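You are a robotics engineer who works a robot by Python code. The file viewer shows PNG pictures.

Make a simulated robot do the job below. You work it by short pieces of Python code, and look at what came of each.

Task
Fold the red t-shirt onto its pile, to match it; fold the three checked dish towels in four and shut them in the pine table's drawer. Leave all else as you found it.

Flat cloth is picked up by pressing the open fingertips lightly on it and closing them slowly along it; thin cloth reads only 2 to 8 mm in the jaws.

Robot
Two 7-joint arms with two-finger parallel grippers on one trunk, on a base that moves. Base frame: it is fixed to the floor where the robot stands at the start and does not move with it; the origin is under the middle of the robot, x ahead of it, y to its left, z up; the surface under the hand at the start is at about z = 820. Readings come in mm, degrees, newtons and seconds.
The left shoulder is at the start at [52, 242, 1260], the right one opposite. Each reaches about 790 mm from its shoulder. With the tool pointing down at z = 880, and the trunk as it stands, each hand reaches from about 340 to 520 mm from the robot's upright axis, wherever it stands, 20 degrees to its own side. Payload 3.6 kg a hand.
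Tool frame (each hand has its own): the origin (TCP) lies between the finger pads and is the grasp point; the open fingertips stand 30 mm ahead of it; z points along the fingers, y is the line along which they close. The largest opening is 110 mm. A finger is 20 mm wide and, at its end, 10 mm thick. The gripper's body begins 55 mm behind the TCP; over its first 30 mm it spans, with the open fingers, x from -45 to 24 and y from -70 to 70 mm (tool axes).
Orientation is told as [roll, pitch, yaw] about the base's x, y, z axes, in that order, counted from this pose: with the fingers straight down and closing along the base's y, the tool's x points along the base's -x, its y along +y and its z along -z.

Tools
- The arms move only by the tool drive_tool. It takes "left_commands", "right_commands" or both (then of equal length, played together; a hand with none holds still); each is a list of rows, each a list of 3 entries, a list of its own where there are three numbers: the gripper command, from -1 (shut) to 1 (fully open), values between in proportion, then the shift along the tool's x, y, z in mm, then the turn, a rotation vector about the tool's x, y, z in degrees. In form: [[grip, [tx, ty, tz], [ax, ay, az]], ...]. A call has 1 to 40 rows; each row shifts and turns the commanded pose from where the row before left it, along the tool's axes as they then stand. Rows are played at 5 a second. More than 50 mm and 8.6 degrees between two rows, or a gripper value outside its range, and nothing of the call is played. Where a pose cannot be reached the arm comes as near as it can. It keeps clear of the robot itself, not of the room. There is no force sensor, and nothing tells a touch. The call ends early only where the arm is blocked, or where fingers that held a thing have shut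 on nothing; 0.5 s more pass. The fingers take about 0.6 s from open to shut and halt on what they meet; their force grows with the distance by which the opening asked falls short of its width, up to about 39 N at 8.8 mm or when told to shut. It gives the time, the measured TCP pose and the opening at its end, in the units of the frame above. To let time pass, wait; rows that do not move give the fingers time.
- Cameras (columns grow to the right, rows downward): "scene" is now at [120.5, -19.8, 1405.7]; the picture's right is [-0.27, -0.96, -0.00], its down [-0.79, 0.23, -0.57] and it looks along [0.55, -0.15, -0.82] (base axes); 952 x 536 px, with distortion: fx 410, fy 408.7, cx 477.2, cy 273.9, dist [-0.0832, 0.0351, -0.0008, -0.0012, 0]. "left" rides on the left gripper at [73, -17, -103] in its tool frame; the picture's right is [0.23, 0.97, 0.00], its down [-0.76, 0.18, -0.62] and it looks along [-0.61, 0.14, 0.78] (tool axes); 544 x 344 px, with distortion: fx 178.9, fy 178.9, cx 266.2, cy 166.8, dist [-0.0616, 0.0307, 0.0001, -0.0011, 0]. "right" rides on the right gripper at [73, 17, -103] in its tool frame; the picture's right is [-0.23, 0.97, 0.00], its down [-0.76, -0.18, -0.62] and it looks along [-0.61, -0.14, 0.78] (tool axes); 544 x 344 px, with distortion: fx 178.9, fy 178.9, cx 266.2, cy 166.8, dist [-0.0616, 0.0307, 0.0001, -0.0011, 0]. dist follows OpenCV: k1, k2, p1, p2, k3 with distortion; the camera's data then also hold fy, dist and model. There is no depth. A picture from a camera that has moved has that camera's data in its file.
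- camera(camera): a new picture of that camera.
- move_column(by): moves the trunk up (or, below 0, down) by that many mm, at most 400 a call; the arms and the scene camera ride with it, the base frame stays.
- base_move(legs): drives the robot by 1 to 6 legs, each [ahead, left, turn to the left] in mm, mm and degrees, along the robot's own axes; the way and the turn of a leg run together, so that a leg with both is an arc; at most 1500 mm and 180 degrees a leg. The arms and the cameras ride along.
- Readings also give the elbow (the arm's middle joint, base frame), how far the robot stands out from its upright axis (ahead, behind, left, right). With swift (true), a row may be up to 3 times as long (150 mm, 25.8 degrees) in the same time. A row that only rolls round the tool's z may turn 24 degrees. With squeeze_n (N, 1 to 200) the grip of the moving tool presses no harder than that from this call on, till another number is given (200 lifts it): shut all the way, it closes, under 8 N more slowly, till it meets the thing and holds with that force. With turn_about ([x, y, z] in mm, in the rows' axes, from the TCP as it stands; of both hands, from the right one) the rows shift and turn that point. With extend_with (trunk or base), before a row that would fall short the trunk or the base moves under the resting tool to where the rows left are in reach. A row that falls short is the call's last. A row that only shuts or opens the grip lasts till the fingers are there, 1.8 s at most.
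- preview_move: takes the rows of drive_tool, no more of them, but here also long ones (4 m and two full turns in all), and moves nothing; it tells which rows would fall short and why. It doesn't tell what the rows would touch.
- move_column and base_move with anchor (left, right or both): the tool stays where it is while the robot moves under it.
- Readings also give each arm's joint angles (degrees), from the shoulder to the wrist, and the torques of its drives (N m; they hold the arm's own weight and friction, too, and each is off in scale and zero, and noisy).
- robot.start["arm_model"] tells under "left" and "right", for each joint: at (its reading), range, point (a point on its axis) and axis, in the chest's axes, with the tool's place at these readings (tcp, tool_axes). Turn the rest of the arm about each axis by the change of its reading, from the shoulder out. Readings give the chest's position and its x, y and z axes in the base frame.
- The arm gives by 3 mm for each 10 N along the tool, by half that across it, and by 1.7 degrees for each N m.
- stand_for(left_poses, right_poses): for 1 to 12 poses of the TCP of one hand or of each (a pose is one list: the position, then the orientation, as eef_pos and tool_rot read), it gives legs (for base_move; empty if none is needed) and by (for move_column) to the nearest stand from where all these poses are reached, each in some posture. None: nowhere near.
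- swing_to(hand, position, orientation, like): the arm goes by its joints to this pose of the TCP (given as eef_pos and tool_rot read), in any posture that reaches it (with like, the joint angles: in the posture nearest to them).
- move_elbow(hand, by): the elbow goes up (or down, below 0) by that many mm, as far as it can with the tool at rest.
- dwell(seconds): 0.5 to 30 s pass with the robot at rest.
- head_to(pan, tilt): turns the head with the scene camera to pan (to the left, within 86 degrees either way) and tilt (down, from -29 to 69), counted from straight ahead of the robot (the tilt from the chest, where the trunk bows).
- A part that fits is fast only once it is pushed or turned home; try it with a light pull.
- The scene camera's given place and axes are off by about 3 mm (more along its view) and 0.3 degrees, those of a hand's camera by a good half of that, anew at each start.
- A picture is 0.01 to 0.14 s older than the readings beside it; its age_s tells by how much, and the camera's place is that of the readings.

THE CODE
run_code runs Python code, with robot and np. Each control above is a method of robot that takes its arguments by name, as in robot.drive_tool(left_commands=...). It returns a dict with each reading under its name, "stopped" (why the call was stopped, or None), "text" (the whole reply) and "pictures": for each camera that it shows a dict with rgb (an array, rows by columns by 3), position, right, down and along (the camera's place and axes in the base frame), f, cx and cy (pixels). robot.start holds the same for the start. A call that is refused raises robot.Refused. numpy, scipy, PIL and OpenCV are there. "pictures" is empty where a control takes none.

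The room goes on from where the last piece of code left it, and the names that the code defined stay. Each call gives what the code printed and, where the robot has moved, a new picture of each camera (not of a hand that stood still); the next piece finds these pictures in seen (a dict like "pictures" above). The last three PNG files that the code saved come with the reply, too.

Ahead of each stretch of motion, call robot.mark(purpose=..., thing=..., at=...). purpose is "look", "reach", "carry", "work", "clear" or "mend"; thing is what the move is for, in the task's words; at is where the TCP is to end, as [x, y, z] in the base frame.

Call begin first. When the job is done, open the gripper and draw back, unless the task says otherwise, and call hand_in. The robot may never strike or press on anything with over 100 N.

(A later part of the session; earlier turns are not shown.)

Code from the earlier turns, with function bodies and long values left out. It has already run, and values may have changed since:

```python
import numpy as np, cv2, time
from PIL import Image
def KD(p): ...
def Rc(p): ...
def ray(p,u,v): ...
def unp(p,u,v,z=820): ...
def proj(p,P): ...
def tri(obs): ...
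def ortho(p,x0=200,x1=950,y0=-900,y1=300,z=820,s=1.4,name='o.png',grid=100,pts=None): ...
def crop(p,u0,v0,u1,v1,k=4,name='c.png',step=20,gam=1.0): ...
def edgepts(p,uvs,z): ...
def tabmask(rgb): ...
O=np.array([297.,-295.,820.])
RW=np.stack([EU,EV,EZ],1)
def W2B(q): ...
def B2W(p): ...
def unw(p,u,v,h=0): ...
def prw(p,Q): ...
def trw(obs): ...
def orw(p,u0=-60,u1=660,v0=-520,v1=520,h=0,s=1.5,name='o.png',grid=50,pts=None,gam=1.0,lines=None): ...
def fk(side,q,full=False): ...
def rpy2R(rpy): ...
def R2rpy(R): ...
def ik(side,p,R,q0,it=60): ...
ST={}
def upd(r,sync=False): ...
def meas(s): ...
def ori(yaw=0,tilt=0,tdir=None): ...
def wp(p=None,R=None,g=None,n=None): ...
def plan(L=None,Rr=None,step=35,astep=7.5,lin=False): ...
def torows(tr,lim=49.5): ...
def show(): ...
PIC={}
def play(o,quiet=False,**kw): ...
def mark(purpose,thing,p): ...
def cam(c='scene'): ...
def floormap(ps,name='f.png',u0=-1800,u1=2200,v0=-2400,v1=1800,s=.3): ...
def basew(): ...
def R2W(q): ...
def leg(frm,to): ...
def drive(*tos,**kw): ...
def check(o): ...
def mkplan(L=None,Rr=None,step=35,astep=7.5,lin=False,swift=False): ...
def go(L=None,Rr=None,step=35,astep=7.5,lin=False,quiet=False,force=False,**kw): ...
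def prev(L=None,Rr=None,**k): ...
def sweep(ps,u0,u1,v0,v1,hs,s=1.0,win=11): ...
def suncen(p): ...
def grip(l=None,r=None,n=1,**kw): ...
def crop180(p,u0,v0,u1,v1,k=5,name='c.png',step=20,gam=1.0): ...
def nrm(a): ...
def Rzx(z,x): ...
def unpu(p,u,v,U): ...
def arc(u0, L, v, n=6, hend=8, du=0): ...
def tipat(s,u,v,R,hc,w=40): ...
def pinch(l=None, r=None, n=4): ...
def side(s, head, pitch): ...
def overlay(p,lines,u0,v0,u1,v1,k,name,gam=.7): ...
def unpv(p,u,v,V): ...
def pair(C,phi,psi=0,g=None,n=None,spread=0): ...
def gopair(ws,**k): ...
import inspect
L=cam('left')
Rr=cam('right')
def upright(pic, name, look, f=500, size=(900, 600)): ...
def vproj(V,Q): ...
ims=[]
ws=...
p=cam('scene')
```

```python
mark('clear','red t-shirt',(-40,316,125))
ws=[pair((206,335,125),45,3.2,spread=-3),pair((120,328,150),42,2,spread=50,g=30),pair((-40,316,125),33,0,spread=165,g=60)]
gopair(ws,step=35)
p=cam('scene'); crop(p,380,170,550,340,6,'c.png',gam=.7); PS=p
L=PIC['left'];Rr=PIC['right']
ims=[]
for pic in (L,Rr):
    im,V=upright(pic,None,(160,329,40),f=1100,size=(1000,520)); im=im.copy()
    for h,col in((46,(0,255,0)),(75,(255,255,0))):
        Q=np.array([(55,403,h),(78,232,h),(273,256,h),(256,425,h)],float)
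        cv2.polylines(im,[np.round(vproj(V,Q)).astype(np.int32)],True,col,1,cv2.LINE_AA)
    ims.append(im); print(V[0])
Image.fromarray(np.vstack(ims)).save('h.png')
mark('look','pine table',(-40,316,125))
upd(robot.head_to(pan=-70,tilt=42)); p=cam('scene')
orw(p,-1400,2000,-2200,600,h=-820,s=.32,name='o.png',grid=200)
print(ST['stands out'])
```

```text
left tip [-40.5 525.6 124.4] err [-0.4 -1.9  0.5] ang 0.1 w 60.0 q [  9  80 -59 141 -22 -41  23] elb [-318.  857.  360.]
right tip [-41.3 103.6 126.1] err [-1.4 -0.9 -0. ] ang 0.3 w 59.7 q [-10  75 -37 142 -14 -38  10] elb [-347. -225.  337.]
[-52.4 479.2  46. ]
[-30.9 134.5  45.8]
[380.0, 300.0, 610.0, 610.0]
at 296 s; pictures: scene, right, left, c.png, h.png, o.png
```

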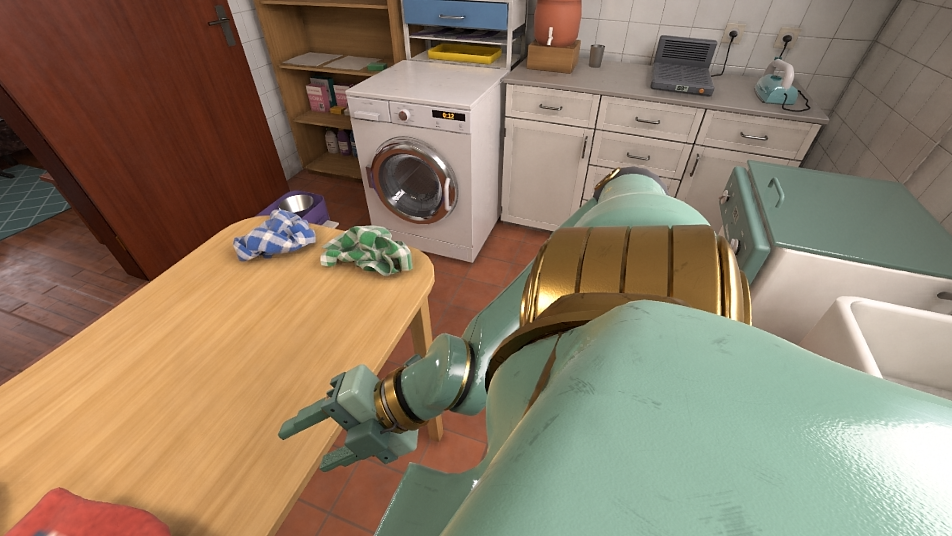

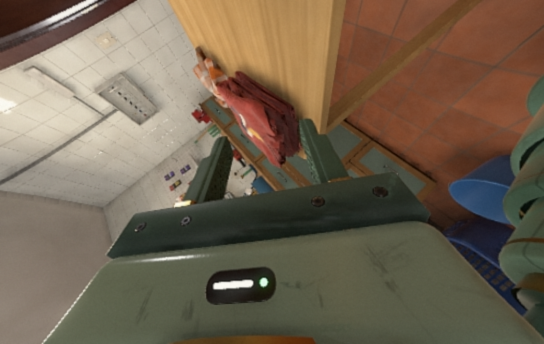

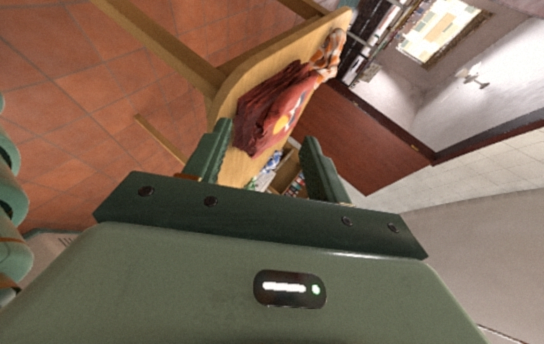

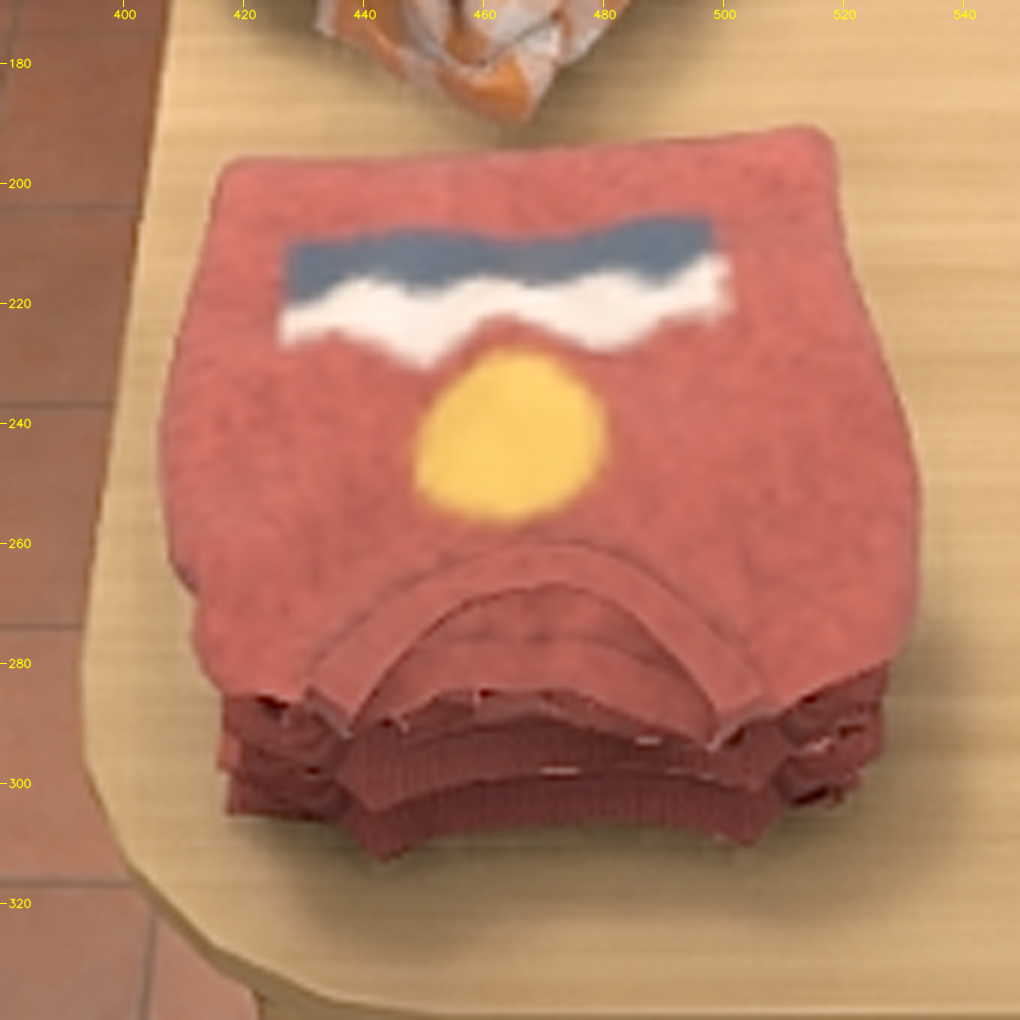

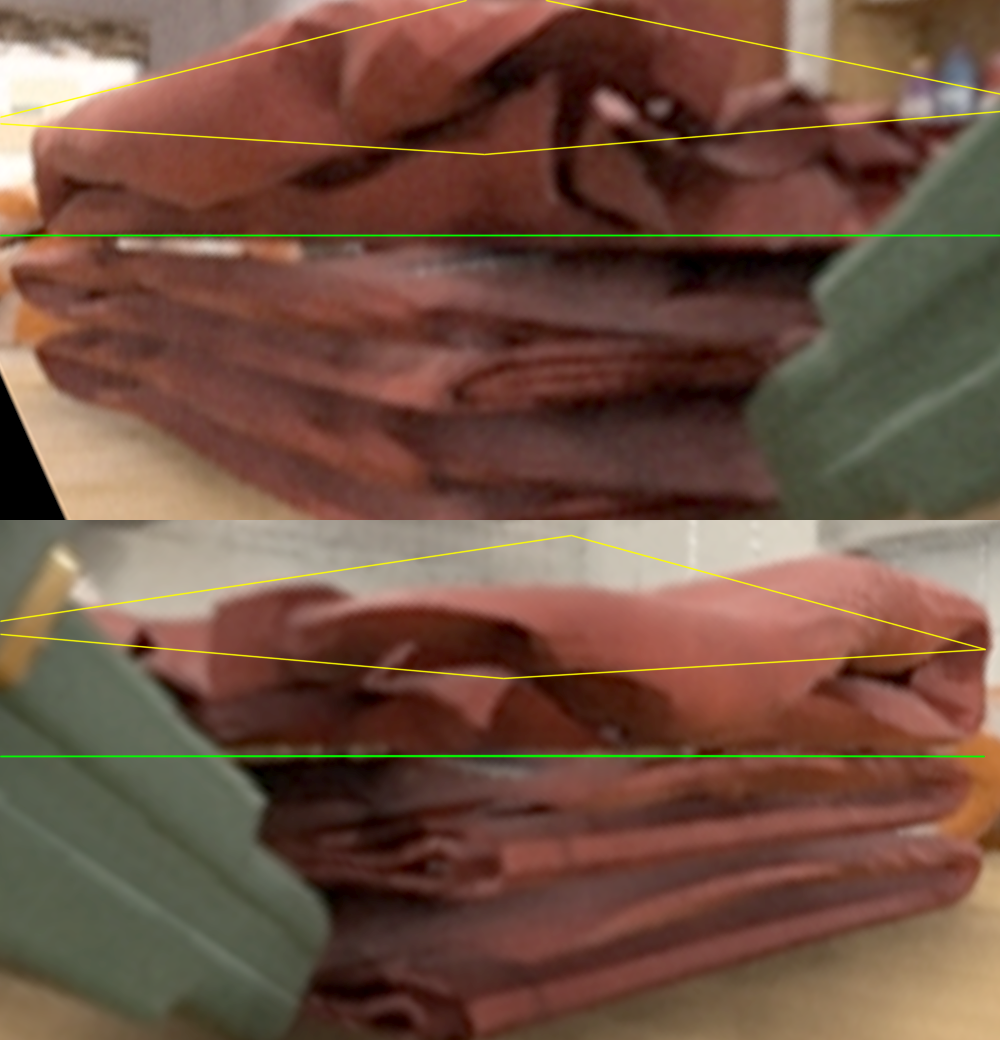

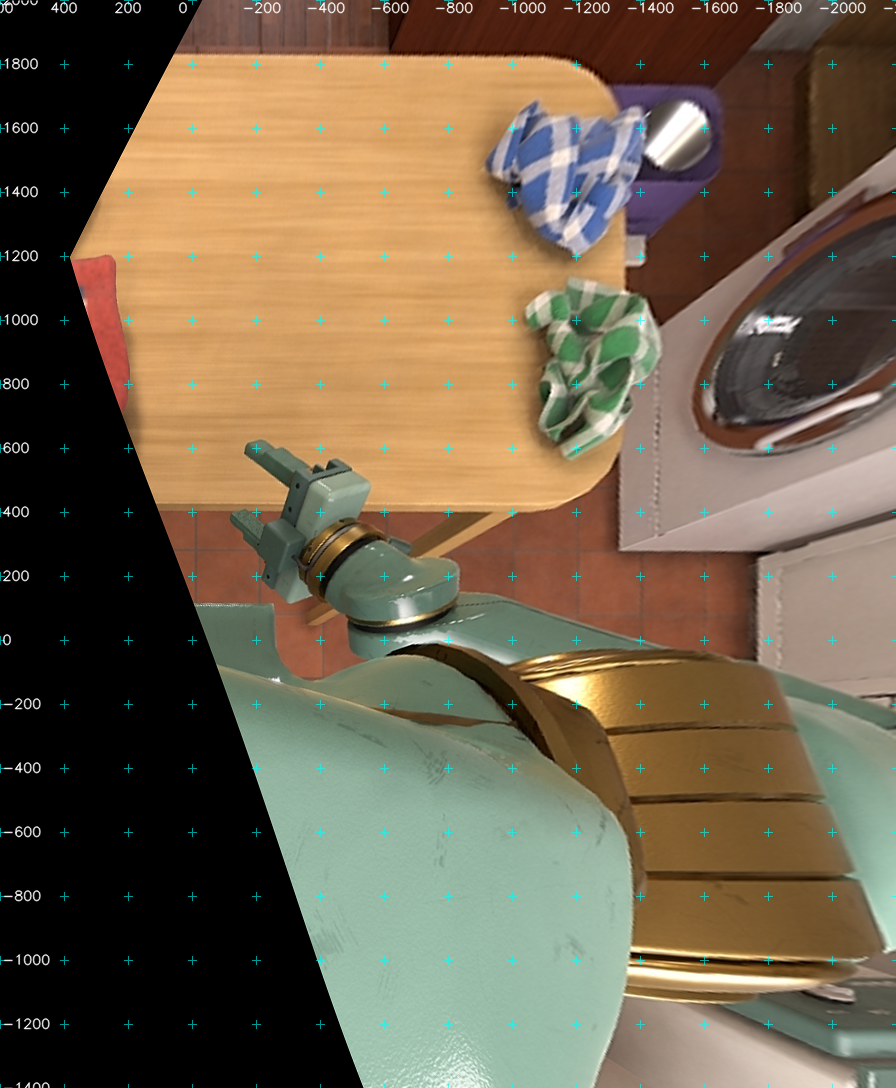

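```python
p=PIC['scene']
for h in (30,80): print(h,[unw(p,*q,h) for q in ((748,161),(770,248),(738,167),(722,215),(740,275))])
print('wm',unw(p,473,262,-820),unw(p,372,232,-820),'cab',unw(p,500,222,-820),unw(p,550,232,-820))
crop(p,220,160,480,320,4,'c.png')
print(basew())
L=cam('left');Rr=cam('right')
ims=[]
for pic in (L,Rr):
    im,V=upright(pic,None,(160,329,40),f=1100,size=(1000,520)); im=im.copy()
    for h,col in((46,(0,255,0)),(75,(255,255,0))):
        Q=np.array([(55,403,h),(78,232,h),(273,256,h),(256,425,h)],float)
        cv2.polylines(im,[np.round(vproj(V,Q)).astype(np.int32)],True,col,1,cv2.LINE_AA)
    ims.append(im); print(V[0])
Image.fromarray(np.vstack(ims)).save('h.png')
```

```text
30 [array([ -727.7, -1164.8,    30. ]), array([-712.4, -683. ,   30. ]), array([ -690.6, -1106.3,    30. ]), array([-614.7, -793.5,   30. ]), array([-630.8, -553.4,   30. ])]
80 [array([ -691.4, -1042.7,    80. ]), array([-677.4, -602.9,   80. ]), array([-657.6, -989.3,   80. ]), array([-588.3, -703.8,   80. ]), array([-602.9, -484.7,   80. ])]
wm [  275.6 -1339.5  -820. ] [  930.7 -1396.4  -820. ] cab [  251.2 -1747.7  -820. ] [  -56.5 -1750.   -820. ]
(np.float64(-392.2775964544926), np.float64(310.0357516801671), np.float64(-0.3000000000000007))
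[-123.2  649.3  157.6]
[-122.8  -19.8  157.8]
at 296 s; pictures: c.png, h.png
```

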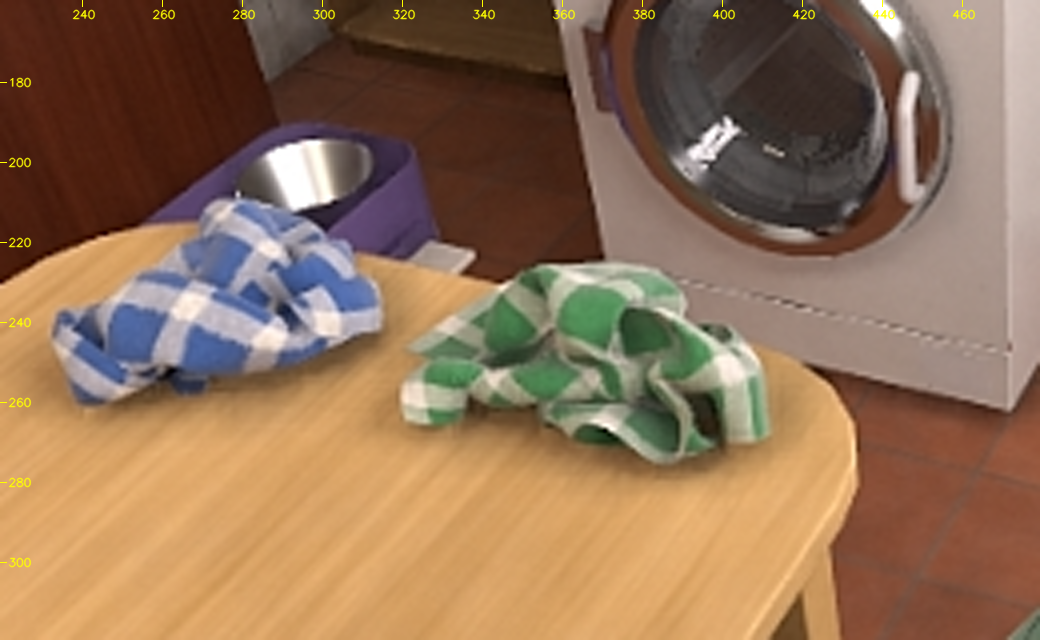

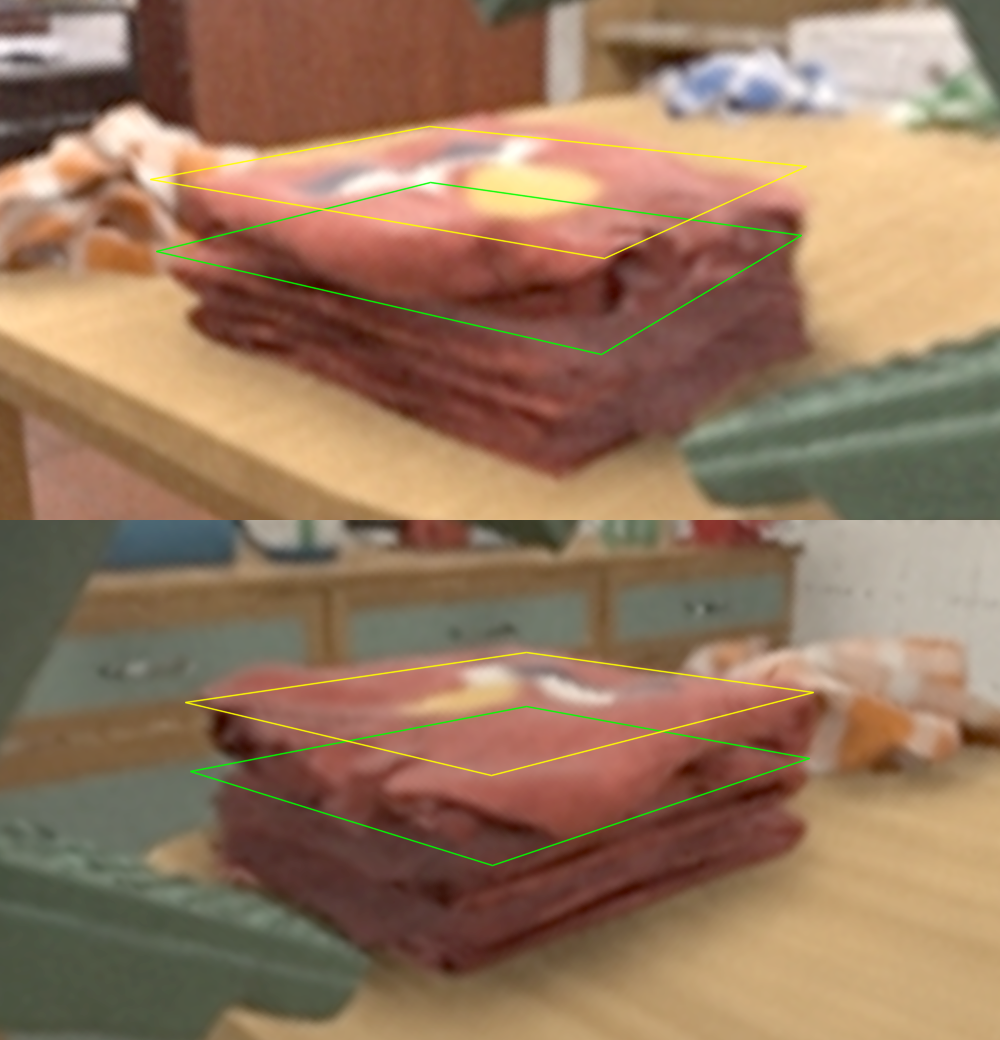

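```python
for tip,hd,pt in (((-50,0,-200),-10,25),((-50,0,-230),-5,30),((-40,20,-190),-10,20),((-60,0,-260),0,35)):
    print(tip,hd,pt); prev(None,[wp((-52,60,20),side('right',12,30)),wp(tip,side('right',hd,pt))])
print(robot.start['arm_model']['right'])
print({k:v for k,v in ST.items() if 'left' not in k and 'right' not in k})
print(robot.start['text'][:3000])
```

```text
(-50, 0, -200) -10 25
11 rows: every row is in reach
(-50, 0, -230) -5 30
12 rows: every row is in reach
(-40, 20, -190) -10 20
11 rows: every row is in reach
(-60, 0, -260) 0 35
13 rows: every row is in reach
{'at': [6.19, 90.36, -27.57, 133.42, 95.42, -83.61, 70.16], 'range': [[-66.0, 170.0], [-23.0, 147.0], [-147.0, 147.0], [2.0, 144.0], [-164.0, 164.0], [-164.0, 164.0], [-172.0, 172.0]], 'point': [[19.5, -173.4, 0.3], [19.5, -241.5, 0.3], [19.5, -335.1, 0.9], [46.5, -553.6, -8.3], [127.5, -511.7, -40.3], [260.1, -377.5, -93.0], [265.2, -377.3, -147.7]], 'axis': [[0.0, -1.0, 0.0002], [-0.9941, 0.0, -0.1081], [-0.0007, -1.0, 0.0064], [0.3642, 0.0057, 0.9313], [0.6769, 0.6852, -0.2689], [0.8602, -0.2857, -0.4224], [0.0938, 0.0035, -0.9956]], 'slides': [False, False, False, False, False, False, False], 'tcp': [277.9, -376.8, -282.1], 'tool_axes': [[-0.9956, -0.008, -0.0938], [-0.0083, 1.0, 0.0027], [0.0938, 0.0035, -0.9956]]}
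{'stopped': None, 'clock': 295.8, 'robot x, y, heading': [-50.2, 64.8, -8.0], 'stands out': [380.0, 300.0, 610.0, 610.0], 'chest position': [-17.3, 62.9, 1260.5], 'chest axes': [[0.9865, -0.1374, -0.0896], [0.1379, 0.9904, 0.0], [0.0888, -0.0124, 0.996]], 'head pan, tilt': [-70.1, 41.9]}
clock: 0.0
left_eef_pos: [285.7, 5.5, 972.4]
left_tool_rot: [-0.2, -0.1, 0.0]
left_width: 110.0
left_joint angles: [76.3, 14.2, -93.5, 121.4, 107.2, -113.0, 144.4]
left_joint torques: [11.23, -0.6, 6.47, 2.12, -0.08, -0.11, 0.04]
left_elbow: [343.9, 290.0, 1159.0]
right_eef_pos: [284.3, -377.2, 955.9]
right_tool_rot: [0.2, -0.3, 0.5]
right_width: 110.0
right_joint angles: [6.2, 90.4, -27.6, 133.4, 95.4, -83.6, 70.2]
right_joint torques: [5.32, 10.72, 4.93, 1.47, 0.09, 0.15, 0.01]
right_elbow: [78.1, -554.0, 1249.1]
trunk travel left (down, up): [-375.0, 388.0]
robot x, y, heading: [2.4, 3.7, 0.1]
stands out: [420.0, 270.0, 350.0, 620.0]
chest position: [32.4, -0.4, 1262.1]
chest axes: [[0.9961, 0.0, -0.0888], [0.0, 1.0, 0.0002], [0.0888, -0.0002, 0.9961]]
head pan, tilt: [-15.9, 55.4]
at 296 s; pictures: scene
```

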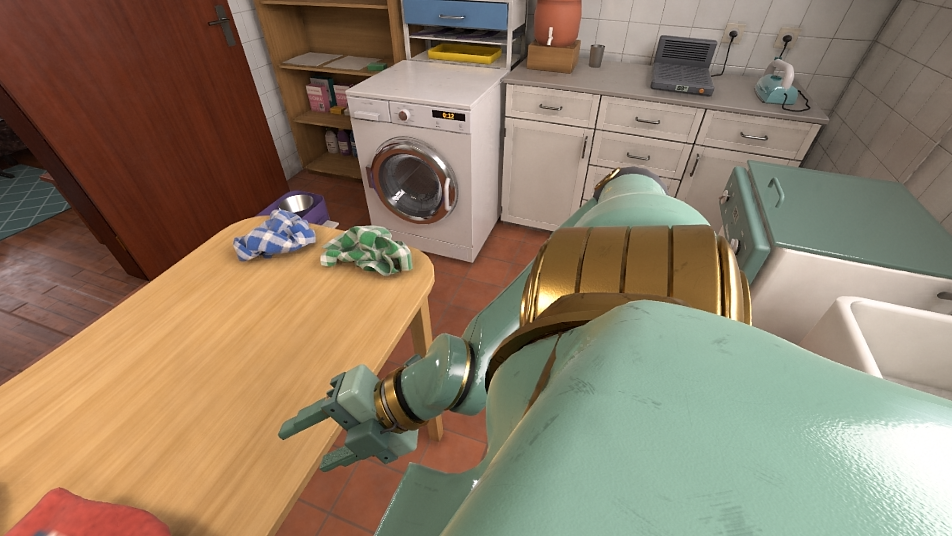

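```python
mark('look',"pine table's drawer",(-55,10,-230))
go(None,[wp((-56,65,20),side('right',14,30)),wp((-55,10,-230),side('right',-8,27))],step=45)
Rr=cam('right')
im,V=upright(Rr,'u.png',(300,0,-120),f=600,size=(1200,700))
print(V[0])
```

```text
left tip [-39.8 525.7 124.2] err [ 0.3 -1.8  0.4] ang 0.1 w 60.0 q [  9  80 -60 141 -22 -41  23] elb [-318.  856.  360.]
right tip [ -55.7   10.4 -230.1] err [-0.7  0.4 -0.1] ang 0.4 w 59.7 q [  0  19 -48  43 -92 -52  79] elb [-348.  -11.  137.]
[-189.9  -44.  -186.5]
at 298 s; pictures: scene, right, u.png
```

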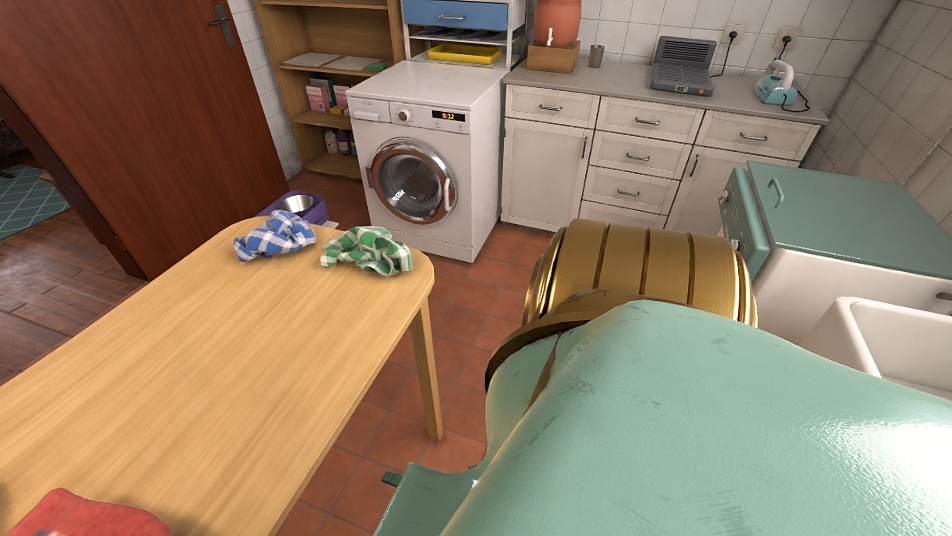

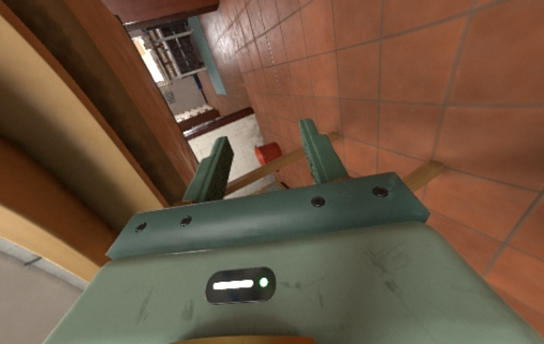

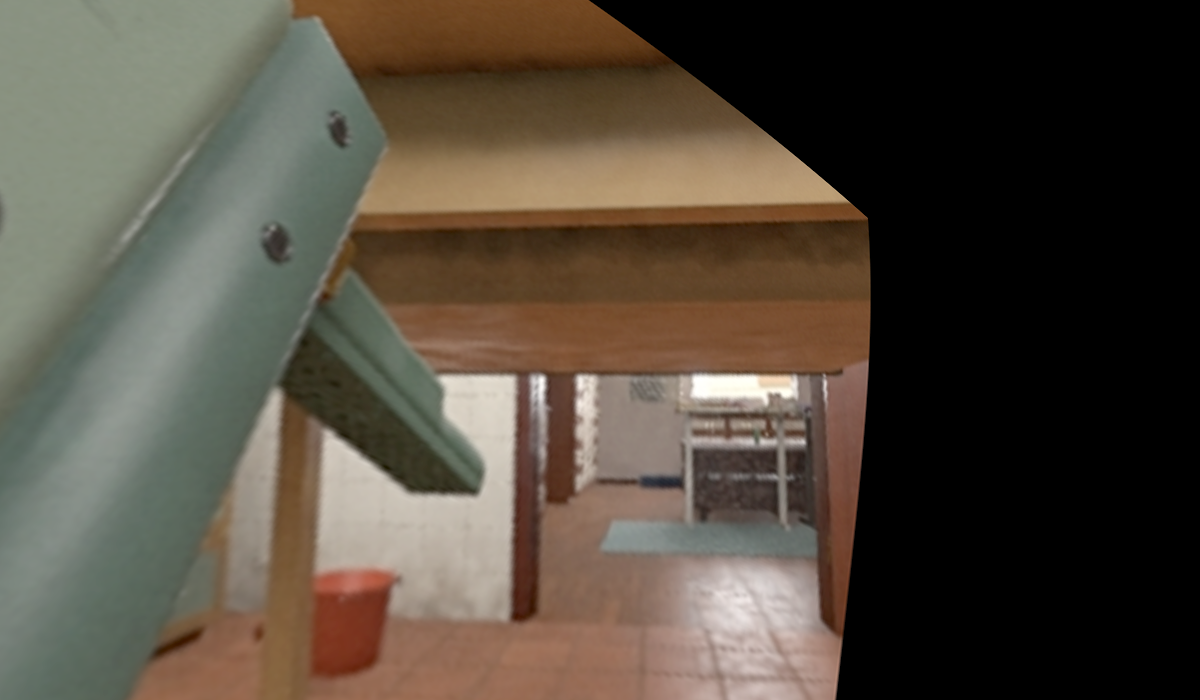

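```python
L=cam('left'); p=cam('scene')
b=basew()
circ=[((b[0]+270*np.cos(a),b[1]+270*np.sin(a)),(b[0]+270*np.cos(a+.2),b[1]+270*np.sin(a+.2))) for a in np.arange(0,6.3,.2)]
orw(L,-1000,300,-400,1200,h=-820,s=.6,name='o.png',grid=100,lines=circ,gam=.7)
im,V=upright(L,'u.png',(-300,450,-700),f=500,size=(1000,800))
orw(p,-1000,1000,-1900,100,h=-820,s=.5,name='o2.png',grid=100,gam=.8)
```

```text
at 298 s; pictures: o.png, u.png, o2.png
```

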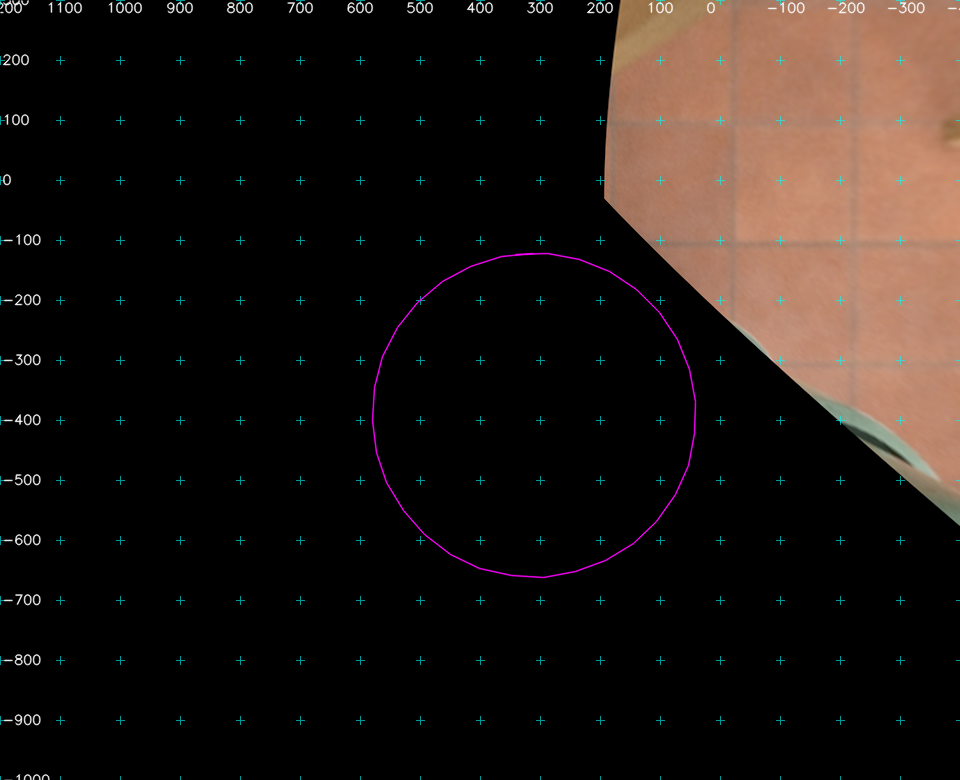

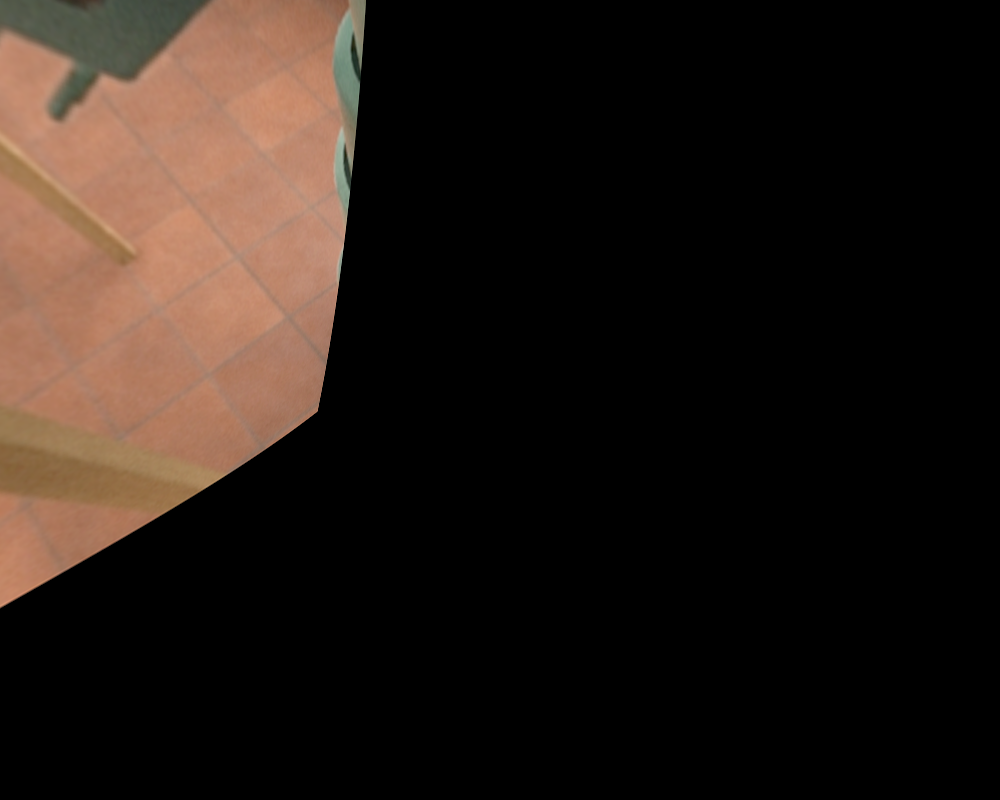

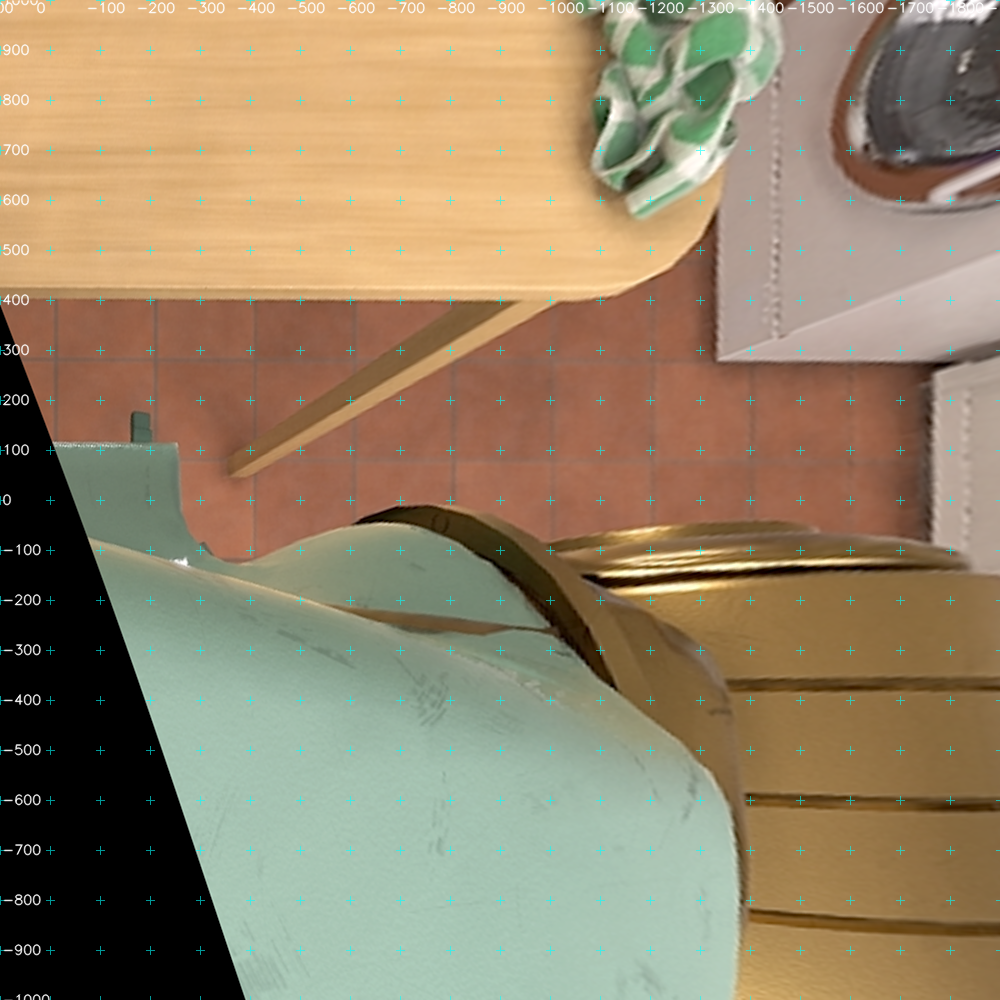

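```python
for hd,pt in ((45,75),(35,70),(55,80)):
    prev(None,[wp((-65,20,-130),side('right',hd/2,50)),wp((-75,40,-40),side('right',hd,pt))])
mark('look',"pine table's drawer",(-75,40,-40))
go(None,[wp((-65,20,-130),side('right',22,50)),wp((-75,40,-40),side('right',45,75))],step=45)
Rr=cam('right'); b=basew()
circ=[((b[0]+270*np.cos(a),b[1]+270*np.sin(a)),(b[0]+270*np.cos(a+.2),b[1]+270*np.sin(a+.2))) for a in np.arange(0,6.3,.2)]
orw(Rr,-900,300,-400,900,h=-650,s=.8,name='o.png',grid=100,lines=circ,gam=.7)
print(B2W(np.array(Rr['position'])))
```

```text
11 rows: every row is in reach
9 rows: every row is in reach
12 rows: every row is in reach
left tip [-39.6 525.6 124. ] err [ 0.5 -1.9  0.2] ang 0.1 w 60.0 q [  9  80 -60 141 -22 -41  23] elb [-318.  856.  360.]
right tip [-76.8  39.8 -40.2] err [-1.8 -0.2 -0.2] ang 0.4 w 59.7 q [ 50  68 -96 119  55 -53 -53] elb [-241. -207.  335.]
[-60.  -48.1  82.7]
at 301 s; pictures: scene, right, o.png
```

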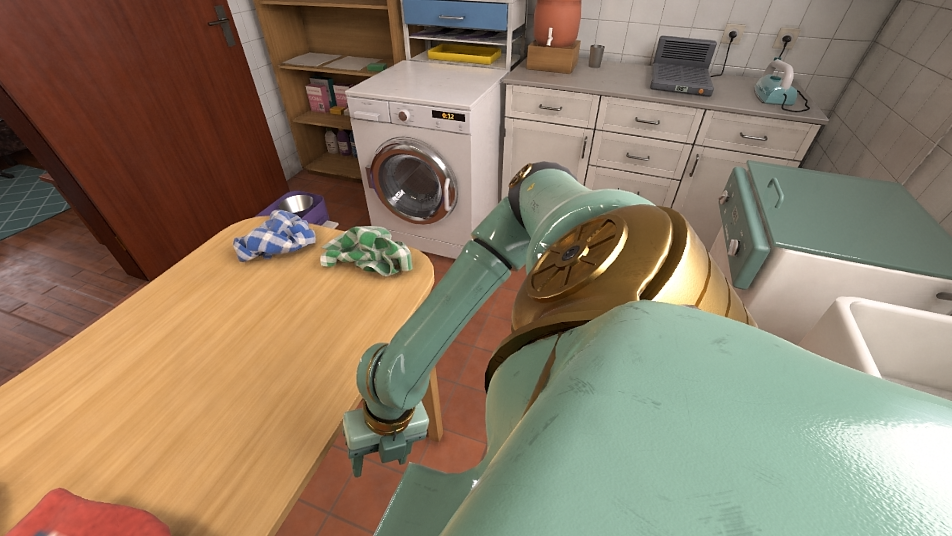

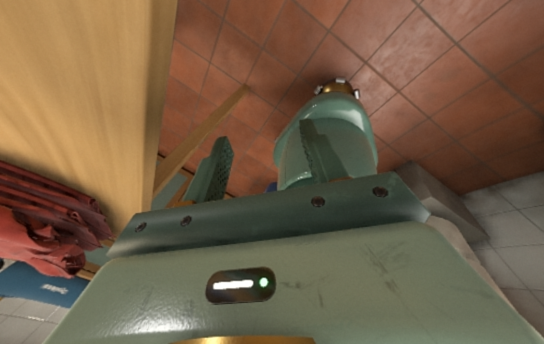

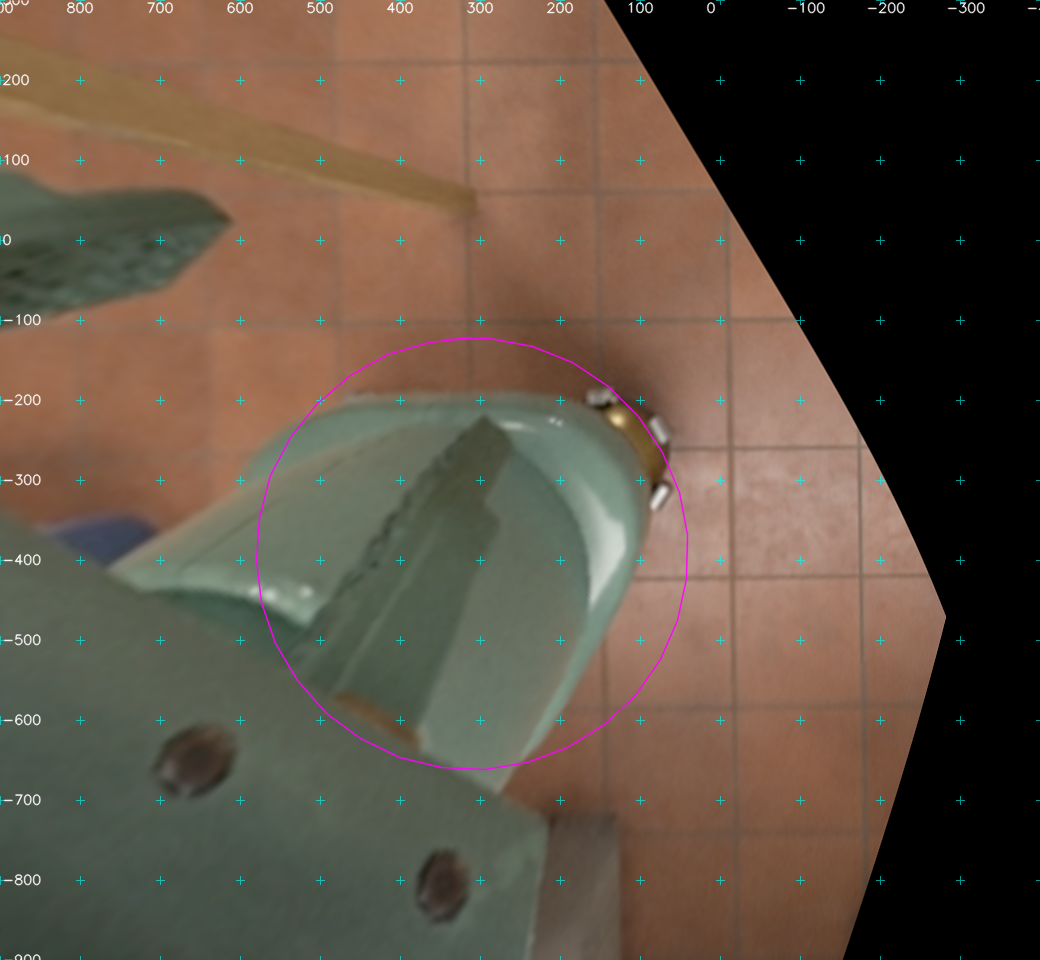

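```python
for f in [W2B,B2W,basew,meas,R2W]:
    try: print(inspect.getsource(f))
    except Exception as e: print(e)
print(O,RW)
b=basew()
mark('reach','checked dish towels',(0,70,170))
go([wp((-5,560,170),ori(-15,25,-15),g=60)],[wp((-70,50,70),side('right',50,72)),wp((-5,60,170),side('right',35,60))],step=45)
P0=cam('scene')
mark('reach','checked dish towels',(50,-380,170))
drive((-335,-130,0))
p=cam('scene'); P1=p
```

```text
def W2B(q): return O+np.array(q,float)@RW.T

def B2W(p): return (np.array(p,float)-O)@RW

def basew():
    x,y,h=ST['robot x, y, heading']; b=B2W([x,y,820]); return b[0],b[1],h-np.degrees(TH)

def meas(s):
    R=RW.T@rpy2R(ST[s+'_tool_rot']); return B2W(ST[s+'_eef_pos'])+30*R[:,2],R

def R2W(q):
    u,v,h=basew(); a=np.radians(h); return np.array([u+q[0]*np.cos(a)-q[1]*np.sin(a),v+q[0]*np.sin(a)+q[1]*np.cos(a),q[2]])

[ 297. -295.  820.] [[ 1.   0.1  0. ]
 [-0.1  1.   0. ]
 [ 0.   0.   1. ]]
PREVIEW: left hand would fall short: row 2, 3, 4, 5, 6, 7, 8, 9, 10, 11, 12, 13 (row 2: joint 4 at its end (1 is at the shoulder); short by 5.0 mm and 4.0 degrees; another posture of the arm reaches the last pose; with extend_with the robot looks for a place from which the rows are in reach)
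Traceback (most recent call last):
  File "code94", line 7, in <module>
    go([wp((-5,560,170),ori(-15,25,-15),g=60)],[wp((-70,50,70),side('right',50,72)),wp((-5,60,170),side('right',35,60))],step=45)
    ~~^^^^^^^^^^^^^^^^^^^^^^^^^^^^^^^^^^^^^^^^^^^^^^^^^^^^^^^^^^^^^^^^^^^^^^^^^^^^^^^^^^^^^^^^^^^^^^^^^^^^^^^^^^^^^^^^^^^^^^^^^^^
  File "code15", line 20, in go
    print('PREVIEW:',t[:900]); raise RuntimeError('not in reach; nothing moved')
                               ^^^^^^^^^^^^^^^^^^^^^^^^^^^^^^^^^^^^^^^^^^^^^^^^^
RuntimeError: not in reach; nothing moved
at 301 s; pictures: scene
```

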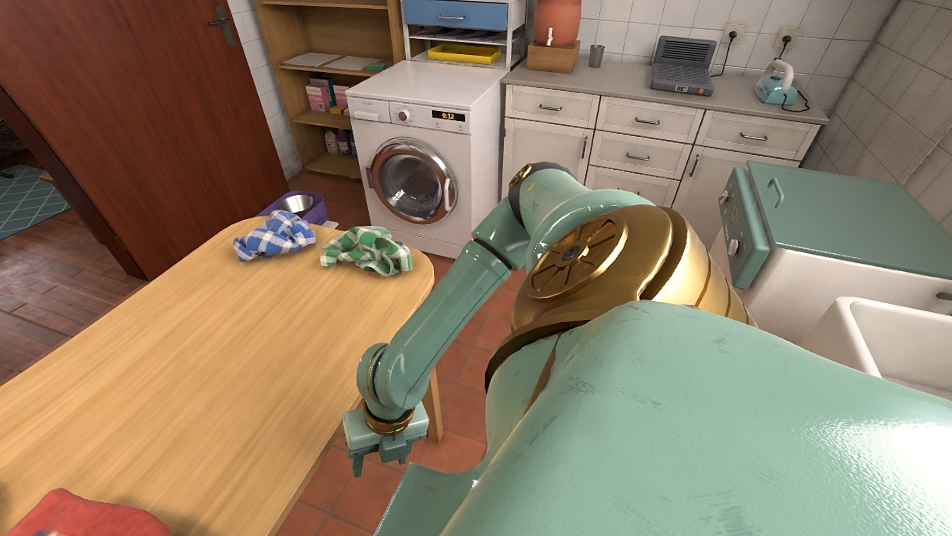

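```python
mark('reach','checked dish towels',(20,60,160))
go([wp((20,560,160),side('left',-35,58),g=60)],[wp((-62,50,70),side('right',42,70)),wp((20,60,160),side('right',35,58))],step=45)
P0=cam('scene')
mark('reach','checked dish towels',(75,-380,160))
drive((-335,-130,0))
p=cam('scene'); P1=p
```

```text
left tip [ 20.1 558.4 160.2] err [ 0.1 -1.6  0.2] ang 0.3 w 60.0 q [ 48  76 -60 134  76 -66 -46] elb [-257.  850.  375.]
right tip [ 19.   58.9 159.6] err [-1.  -1.1 -0.4] ang 0.4 w 59.7 q [ 66  78 -80 134  75 -60 -46] elb [-258. -229.  399.]
base [-332.9 -124.     0.5] None [450.0, 300.0, 610.0, 610.0]
at 306 s; pictures: scene, right, left
```

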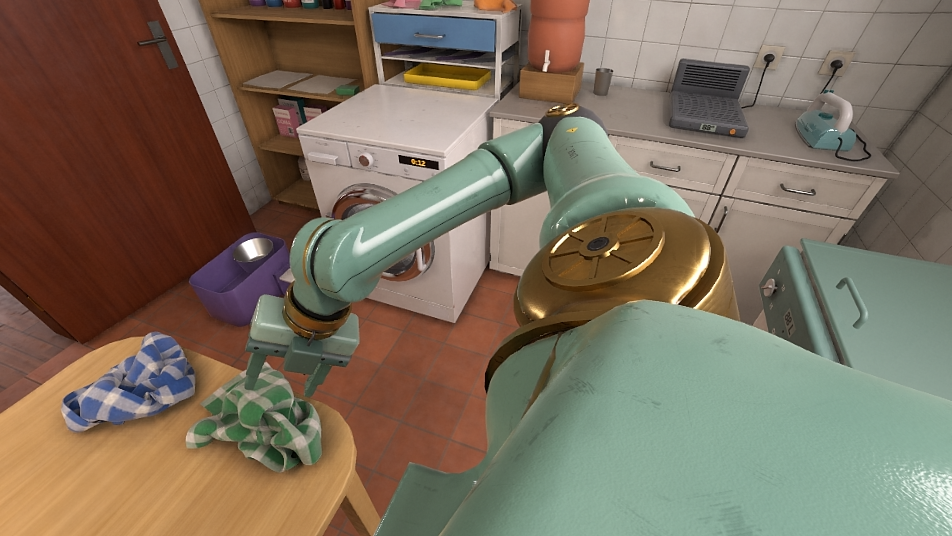

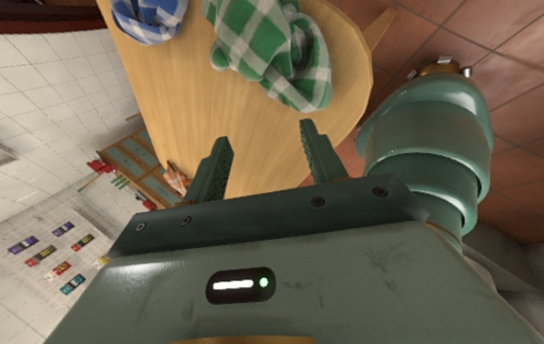

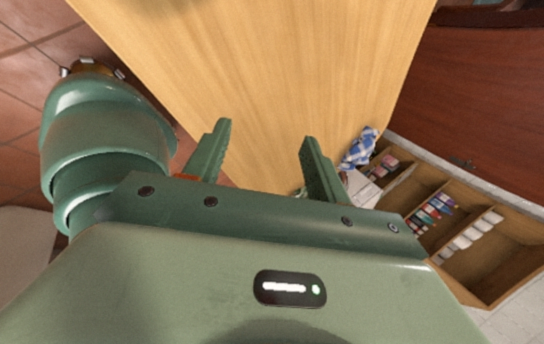

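```python
print(trw([(P0,748,161),(P1,801,239)]),trw([(P0,738,167),(P1,785,247)]),trw([(P0,723,201),(P1,762,288)]),trw([(P0,772,178),(P1,843,279)]))
X,_=trw([(P0,748,161),(P1,801,239)])
print(unw(P0,770,248,X[2]),unw(P0,752,247,X[2]),unw(P0,738,286,X[2]-110))
print('bin',unw(P1,215,320,-820),unw(P1,250,327,-820),'door',unw(P1,85,343,-820),unw(P1,256,228,-820))
crop(P0,690,140,850,310,5,'c.png'); crop(P1,740,220,900,390,5,'d.png')
```

```text
(array([ -753.9, -1251.8,    -5. ]), array([0.3, 0.3])) (array([ -726.6, -1238.8,   -27.8]), array([3., 3.])) (array([ -713.7, -1194.5,  -140.4]), array([4., 4.])) (array([ -773.7, -1045.2,    39.9]), array([1.1, 1.1]))
[-738.  -740.4   -5. ] [-694.1 -728.7   -5. ] [-702.  -704.4 -115. ]
bin [1344.9 -947.2 -820. ] [1153.4 -974.3 -820. ] door [1800.7 -623.6 -820. ] [ 1701.4 -1610.7  -820. ]
at 306 s; pictures: c.png, d.png
```

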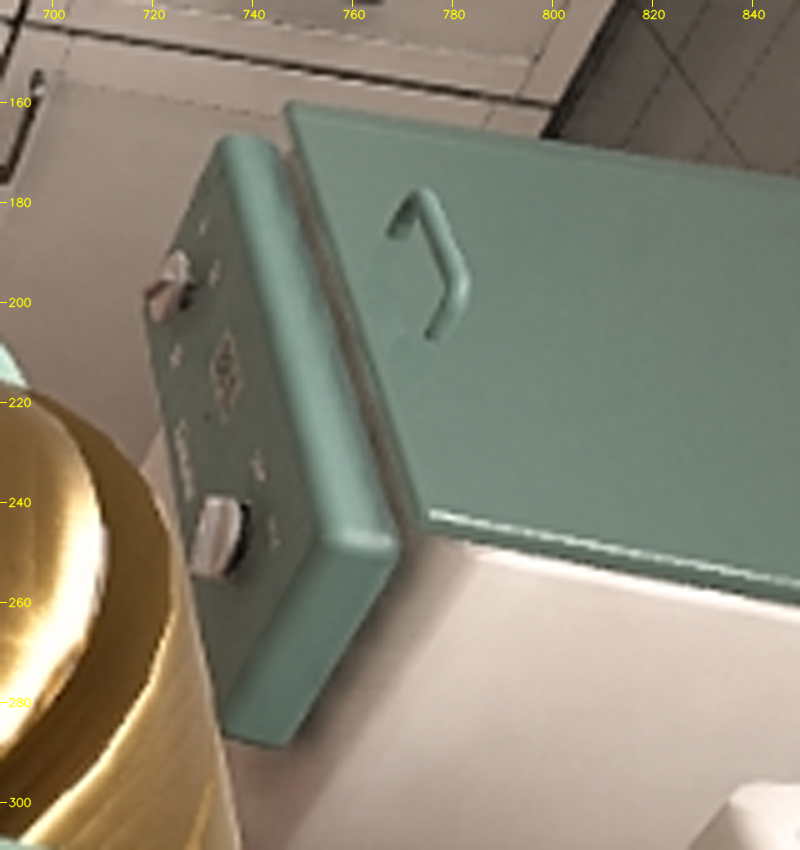

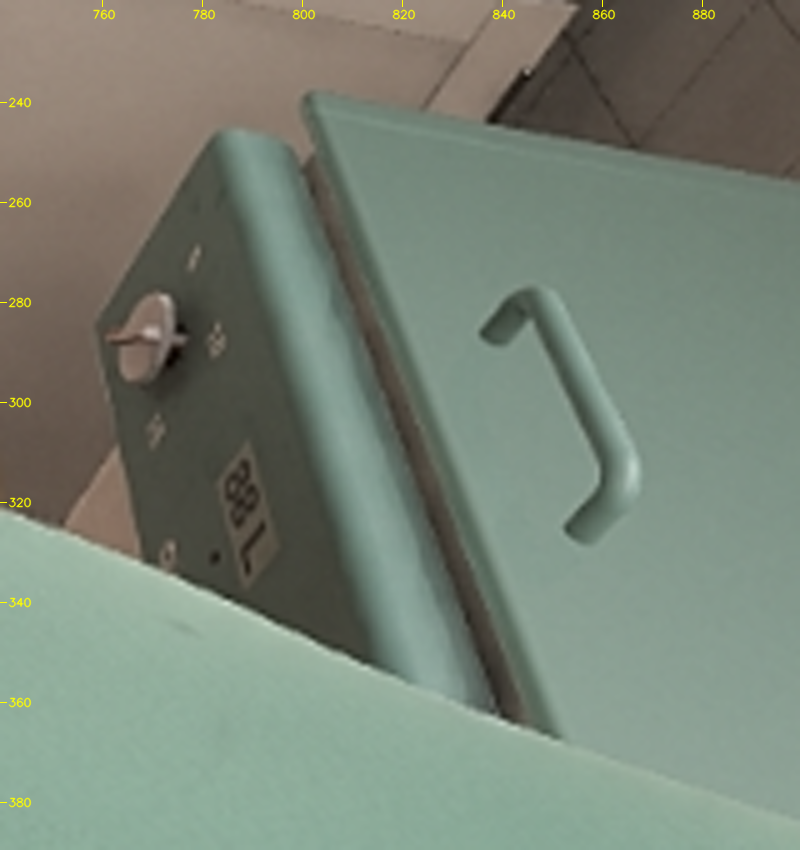

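```python
mark('reach','checked dish towels',(560,-340,160))
upd(robot.head_to(pan=0,tilt=56))
drive((-310,-480,15),(-130,-730,50),(200,-810,88),(470,-790,108))
p=cam('scene'); P2=p; R2=cam('right'); L2=cam('left')
orw(p,-50,650,-520,500,h=0,s=1.2,name='o.png')
```

```text
base [ 461.2 -796.9  107.2] None [450.0, 310.0, 610.0, 610.0]
at 316 s; pictures: scene, right, left, o.png
```

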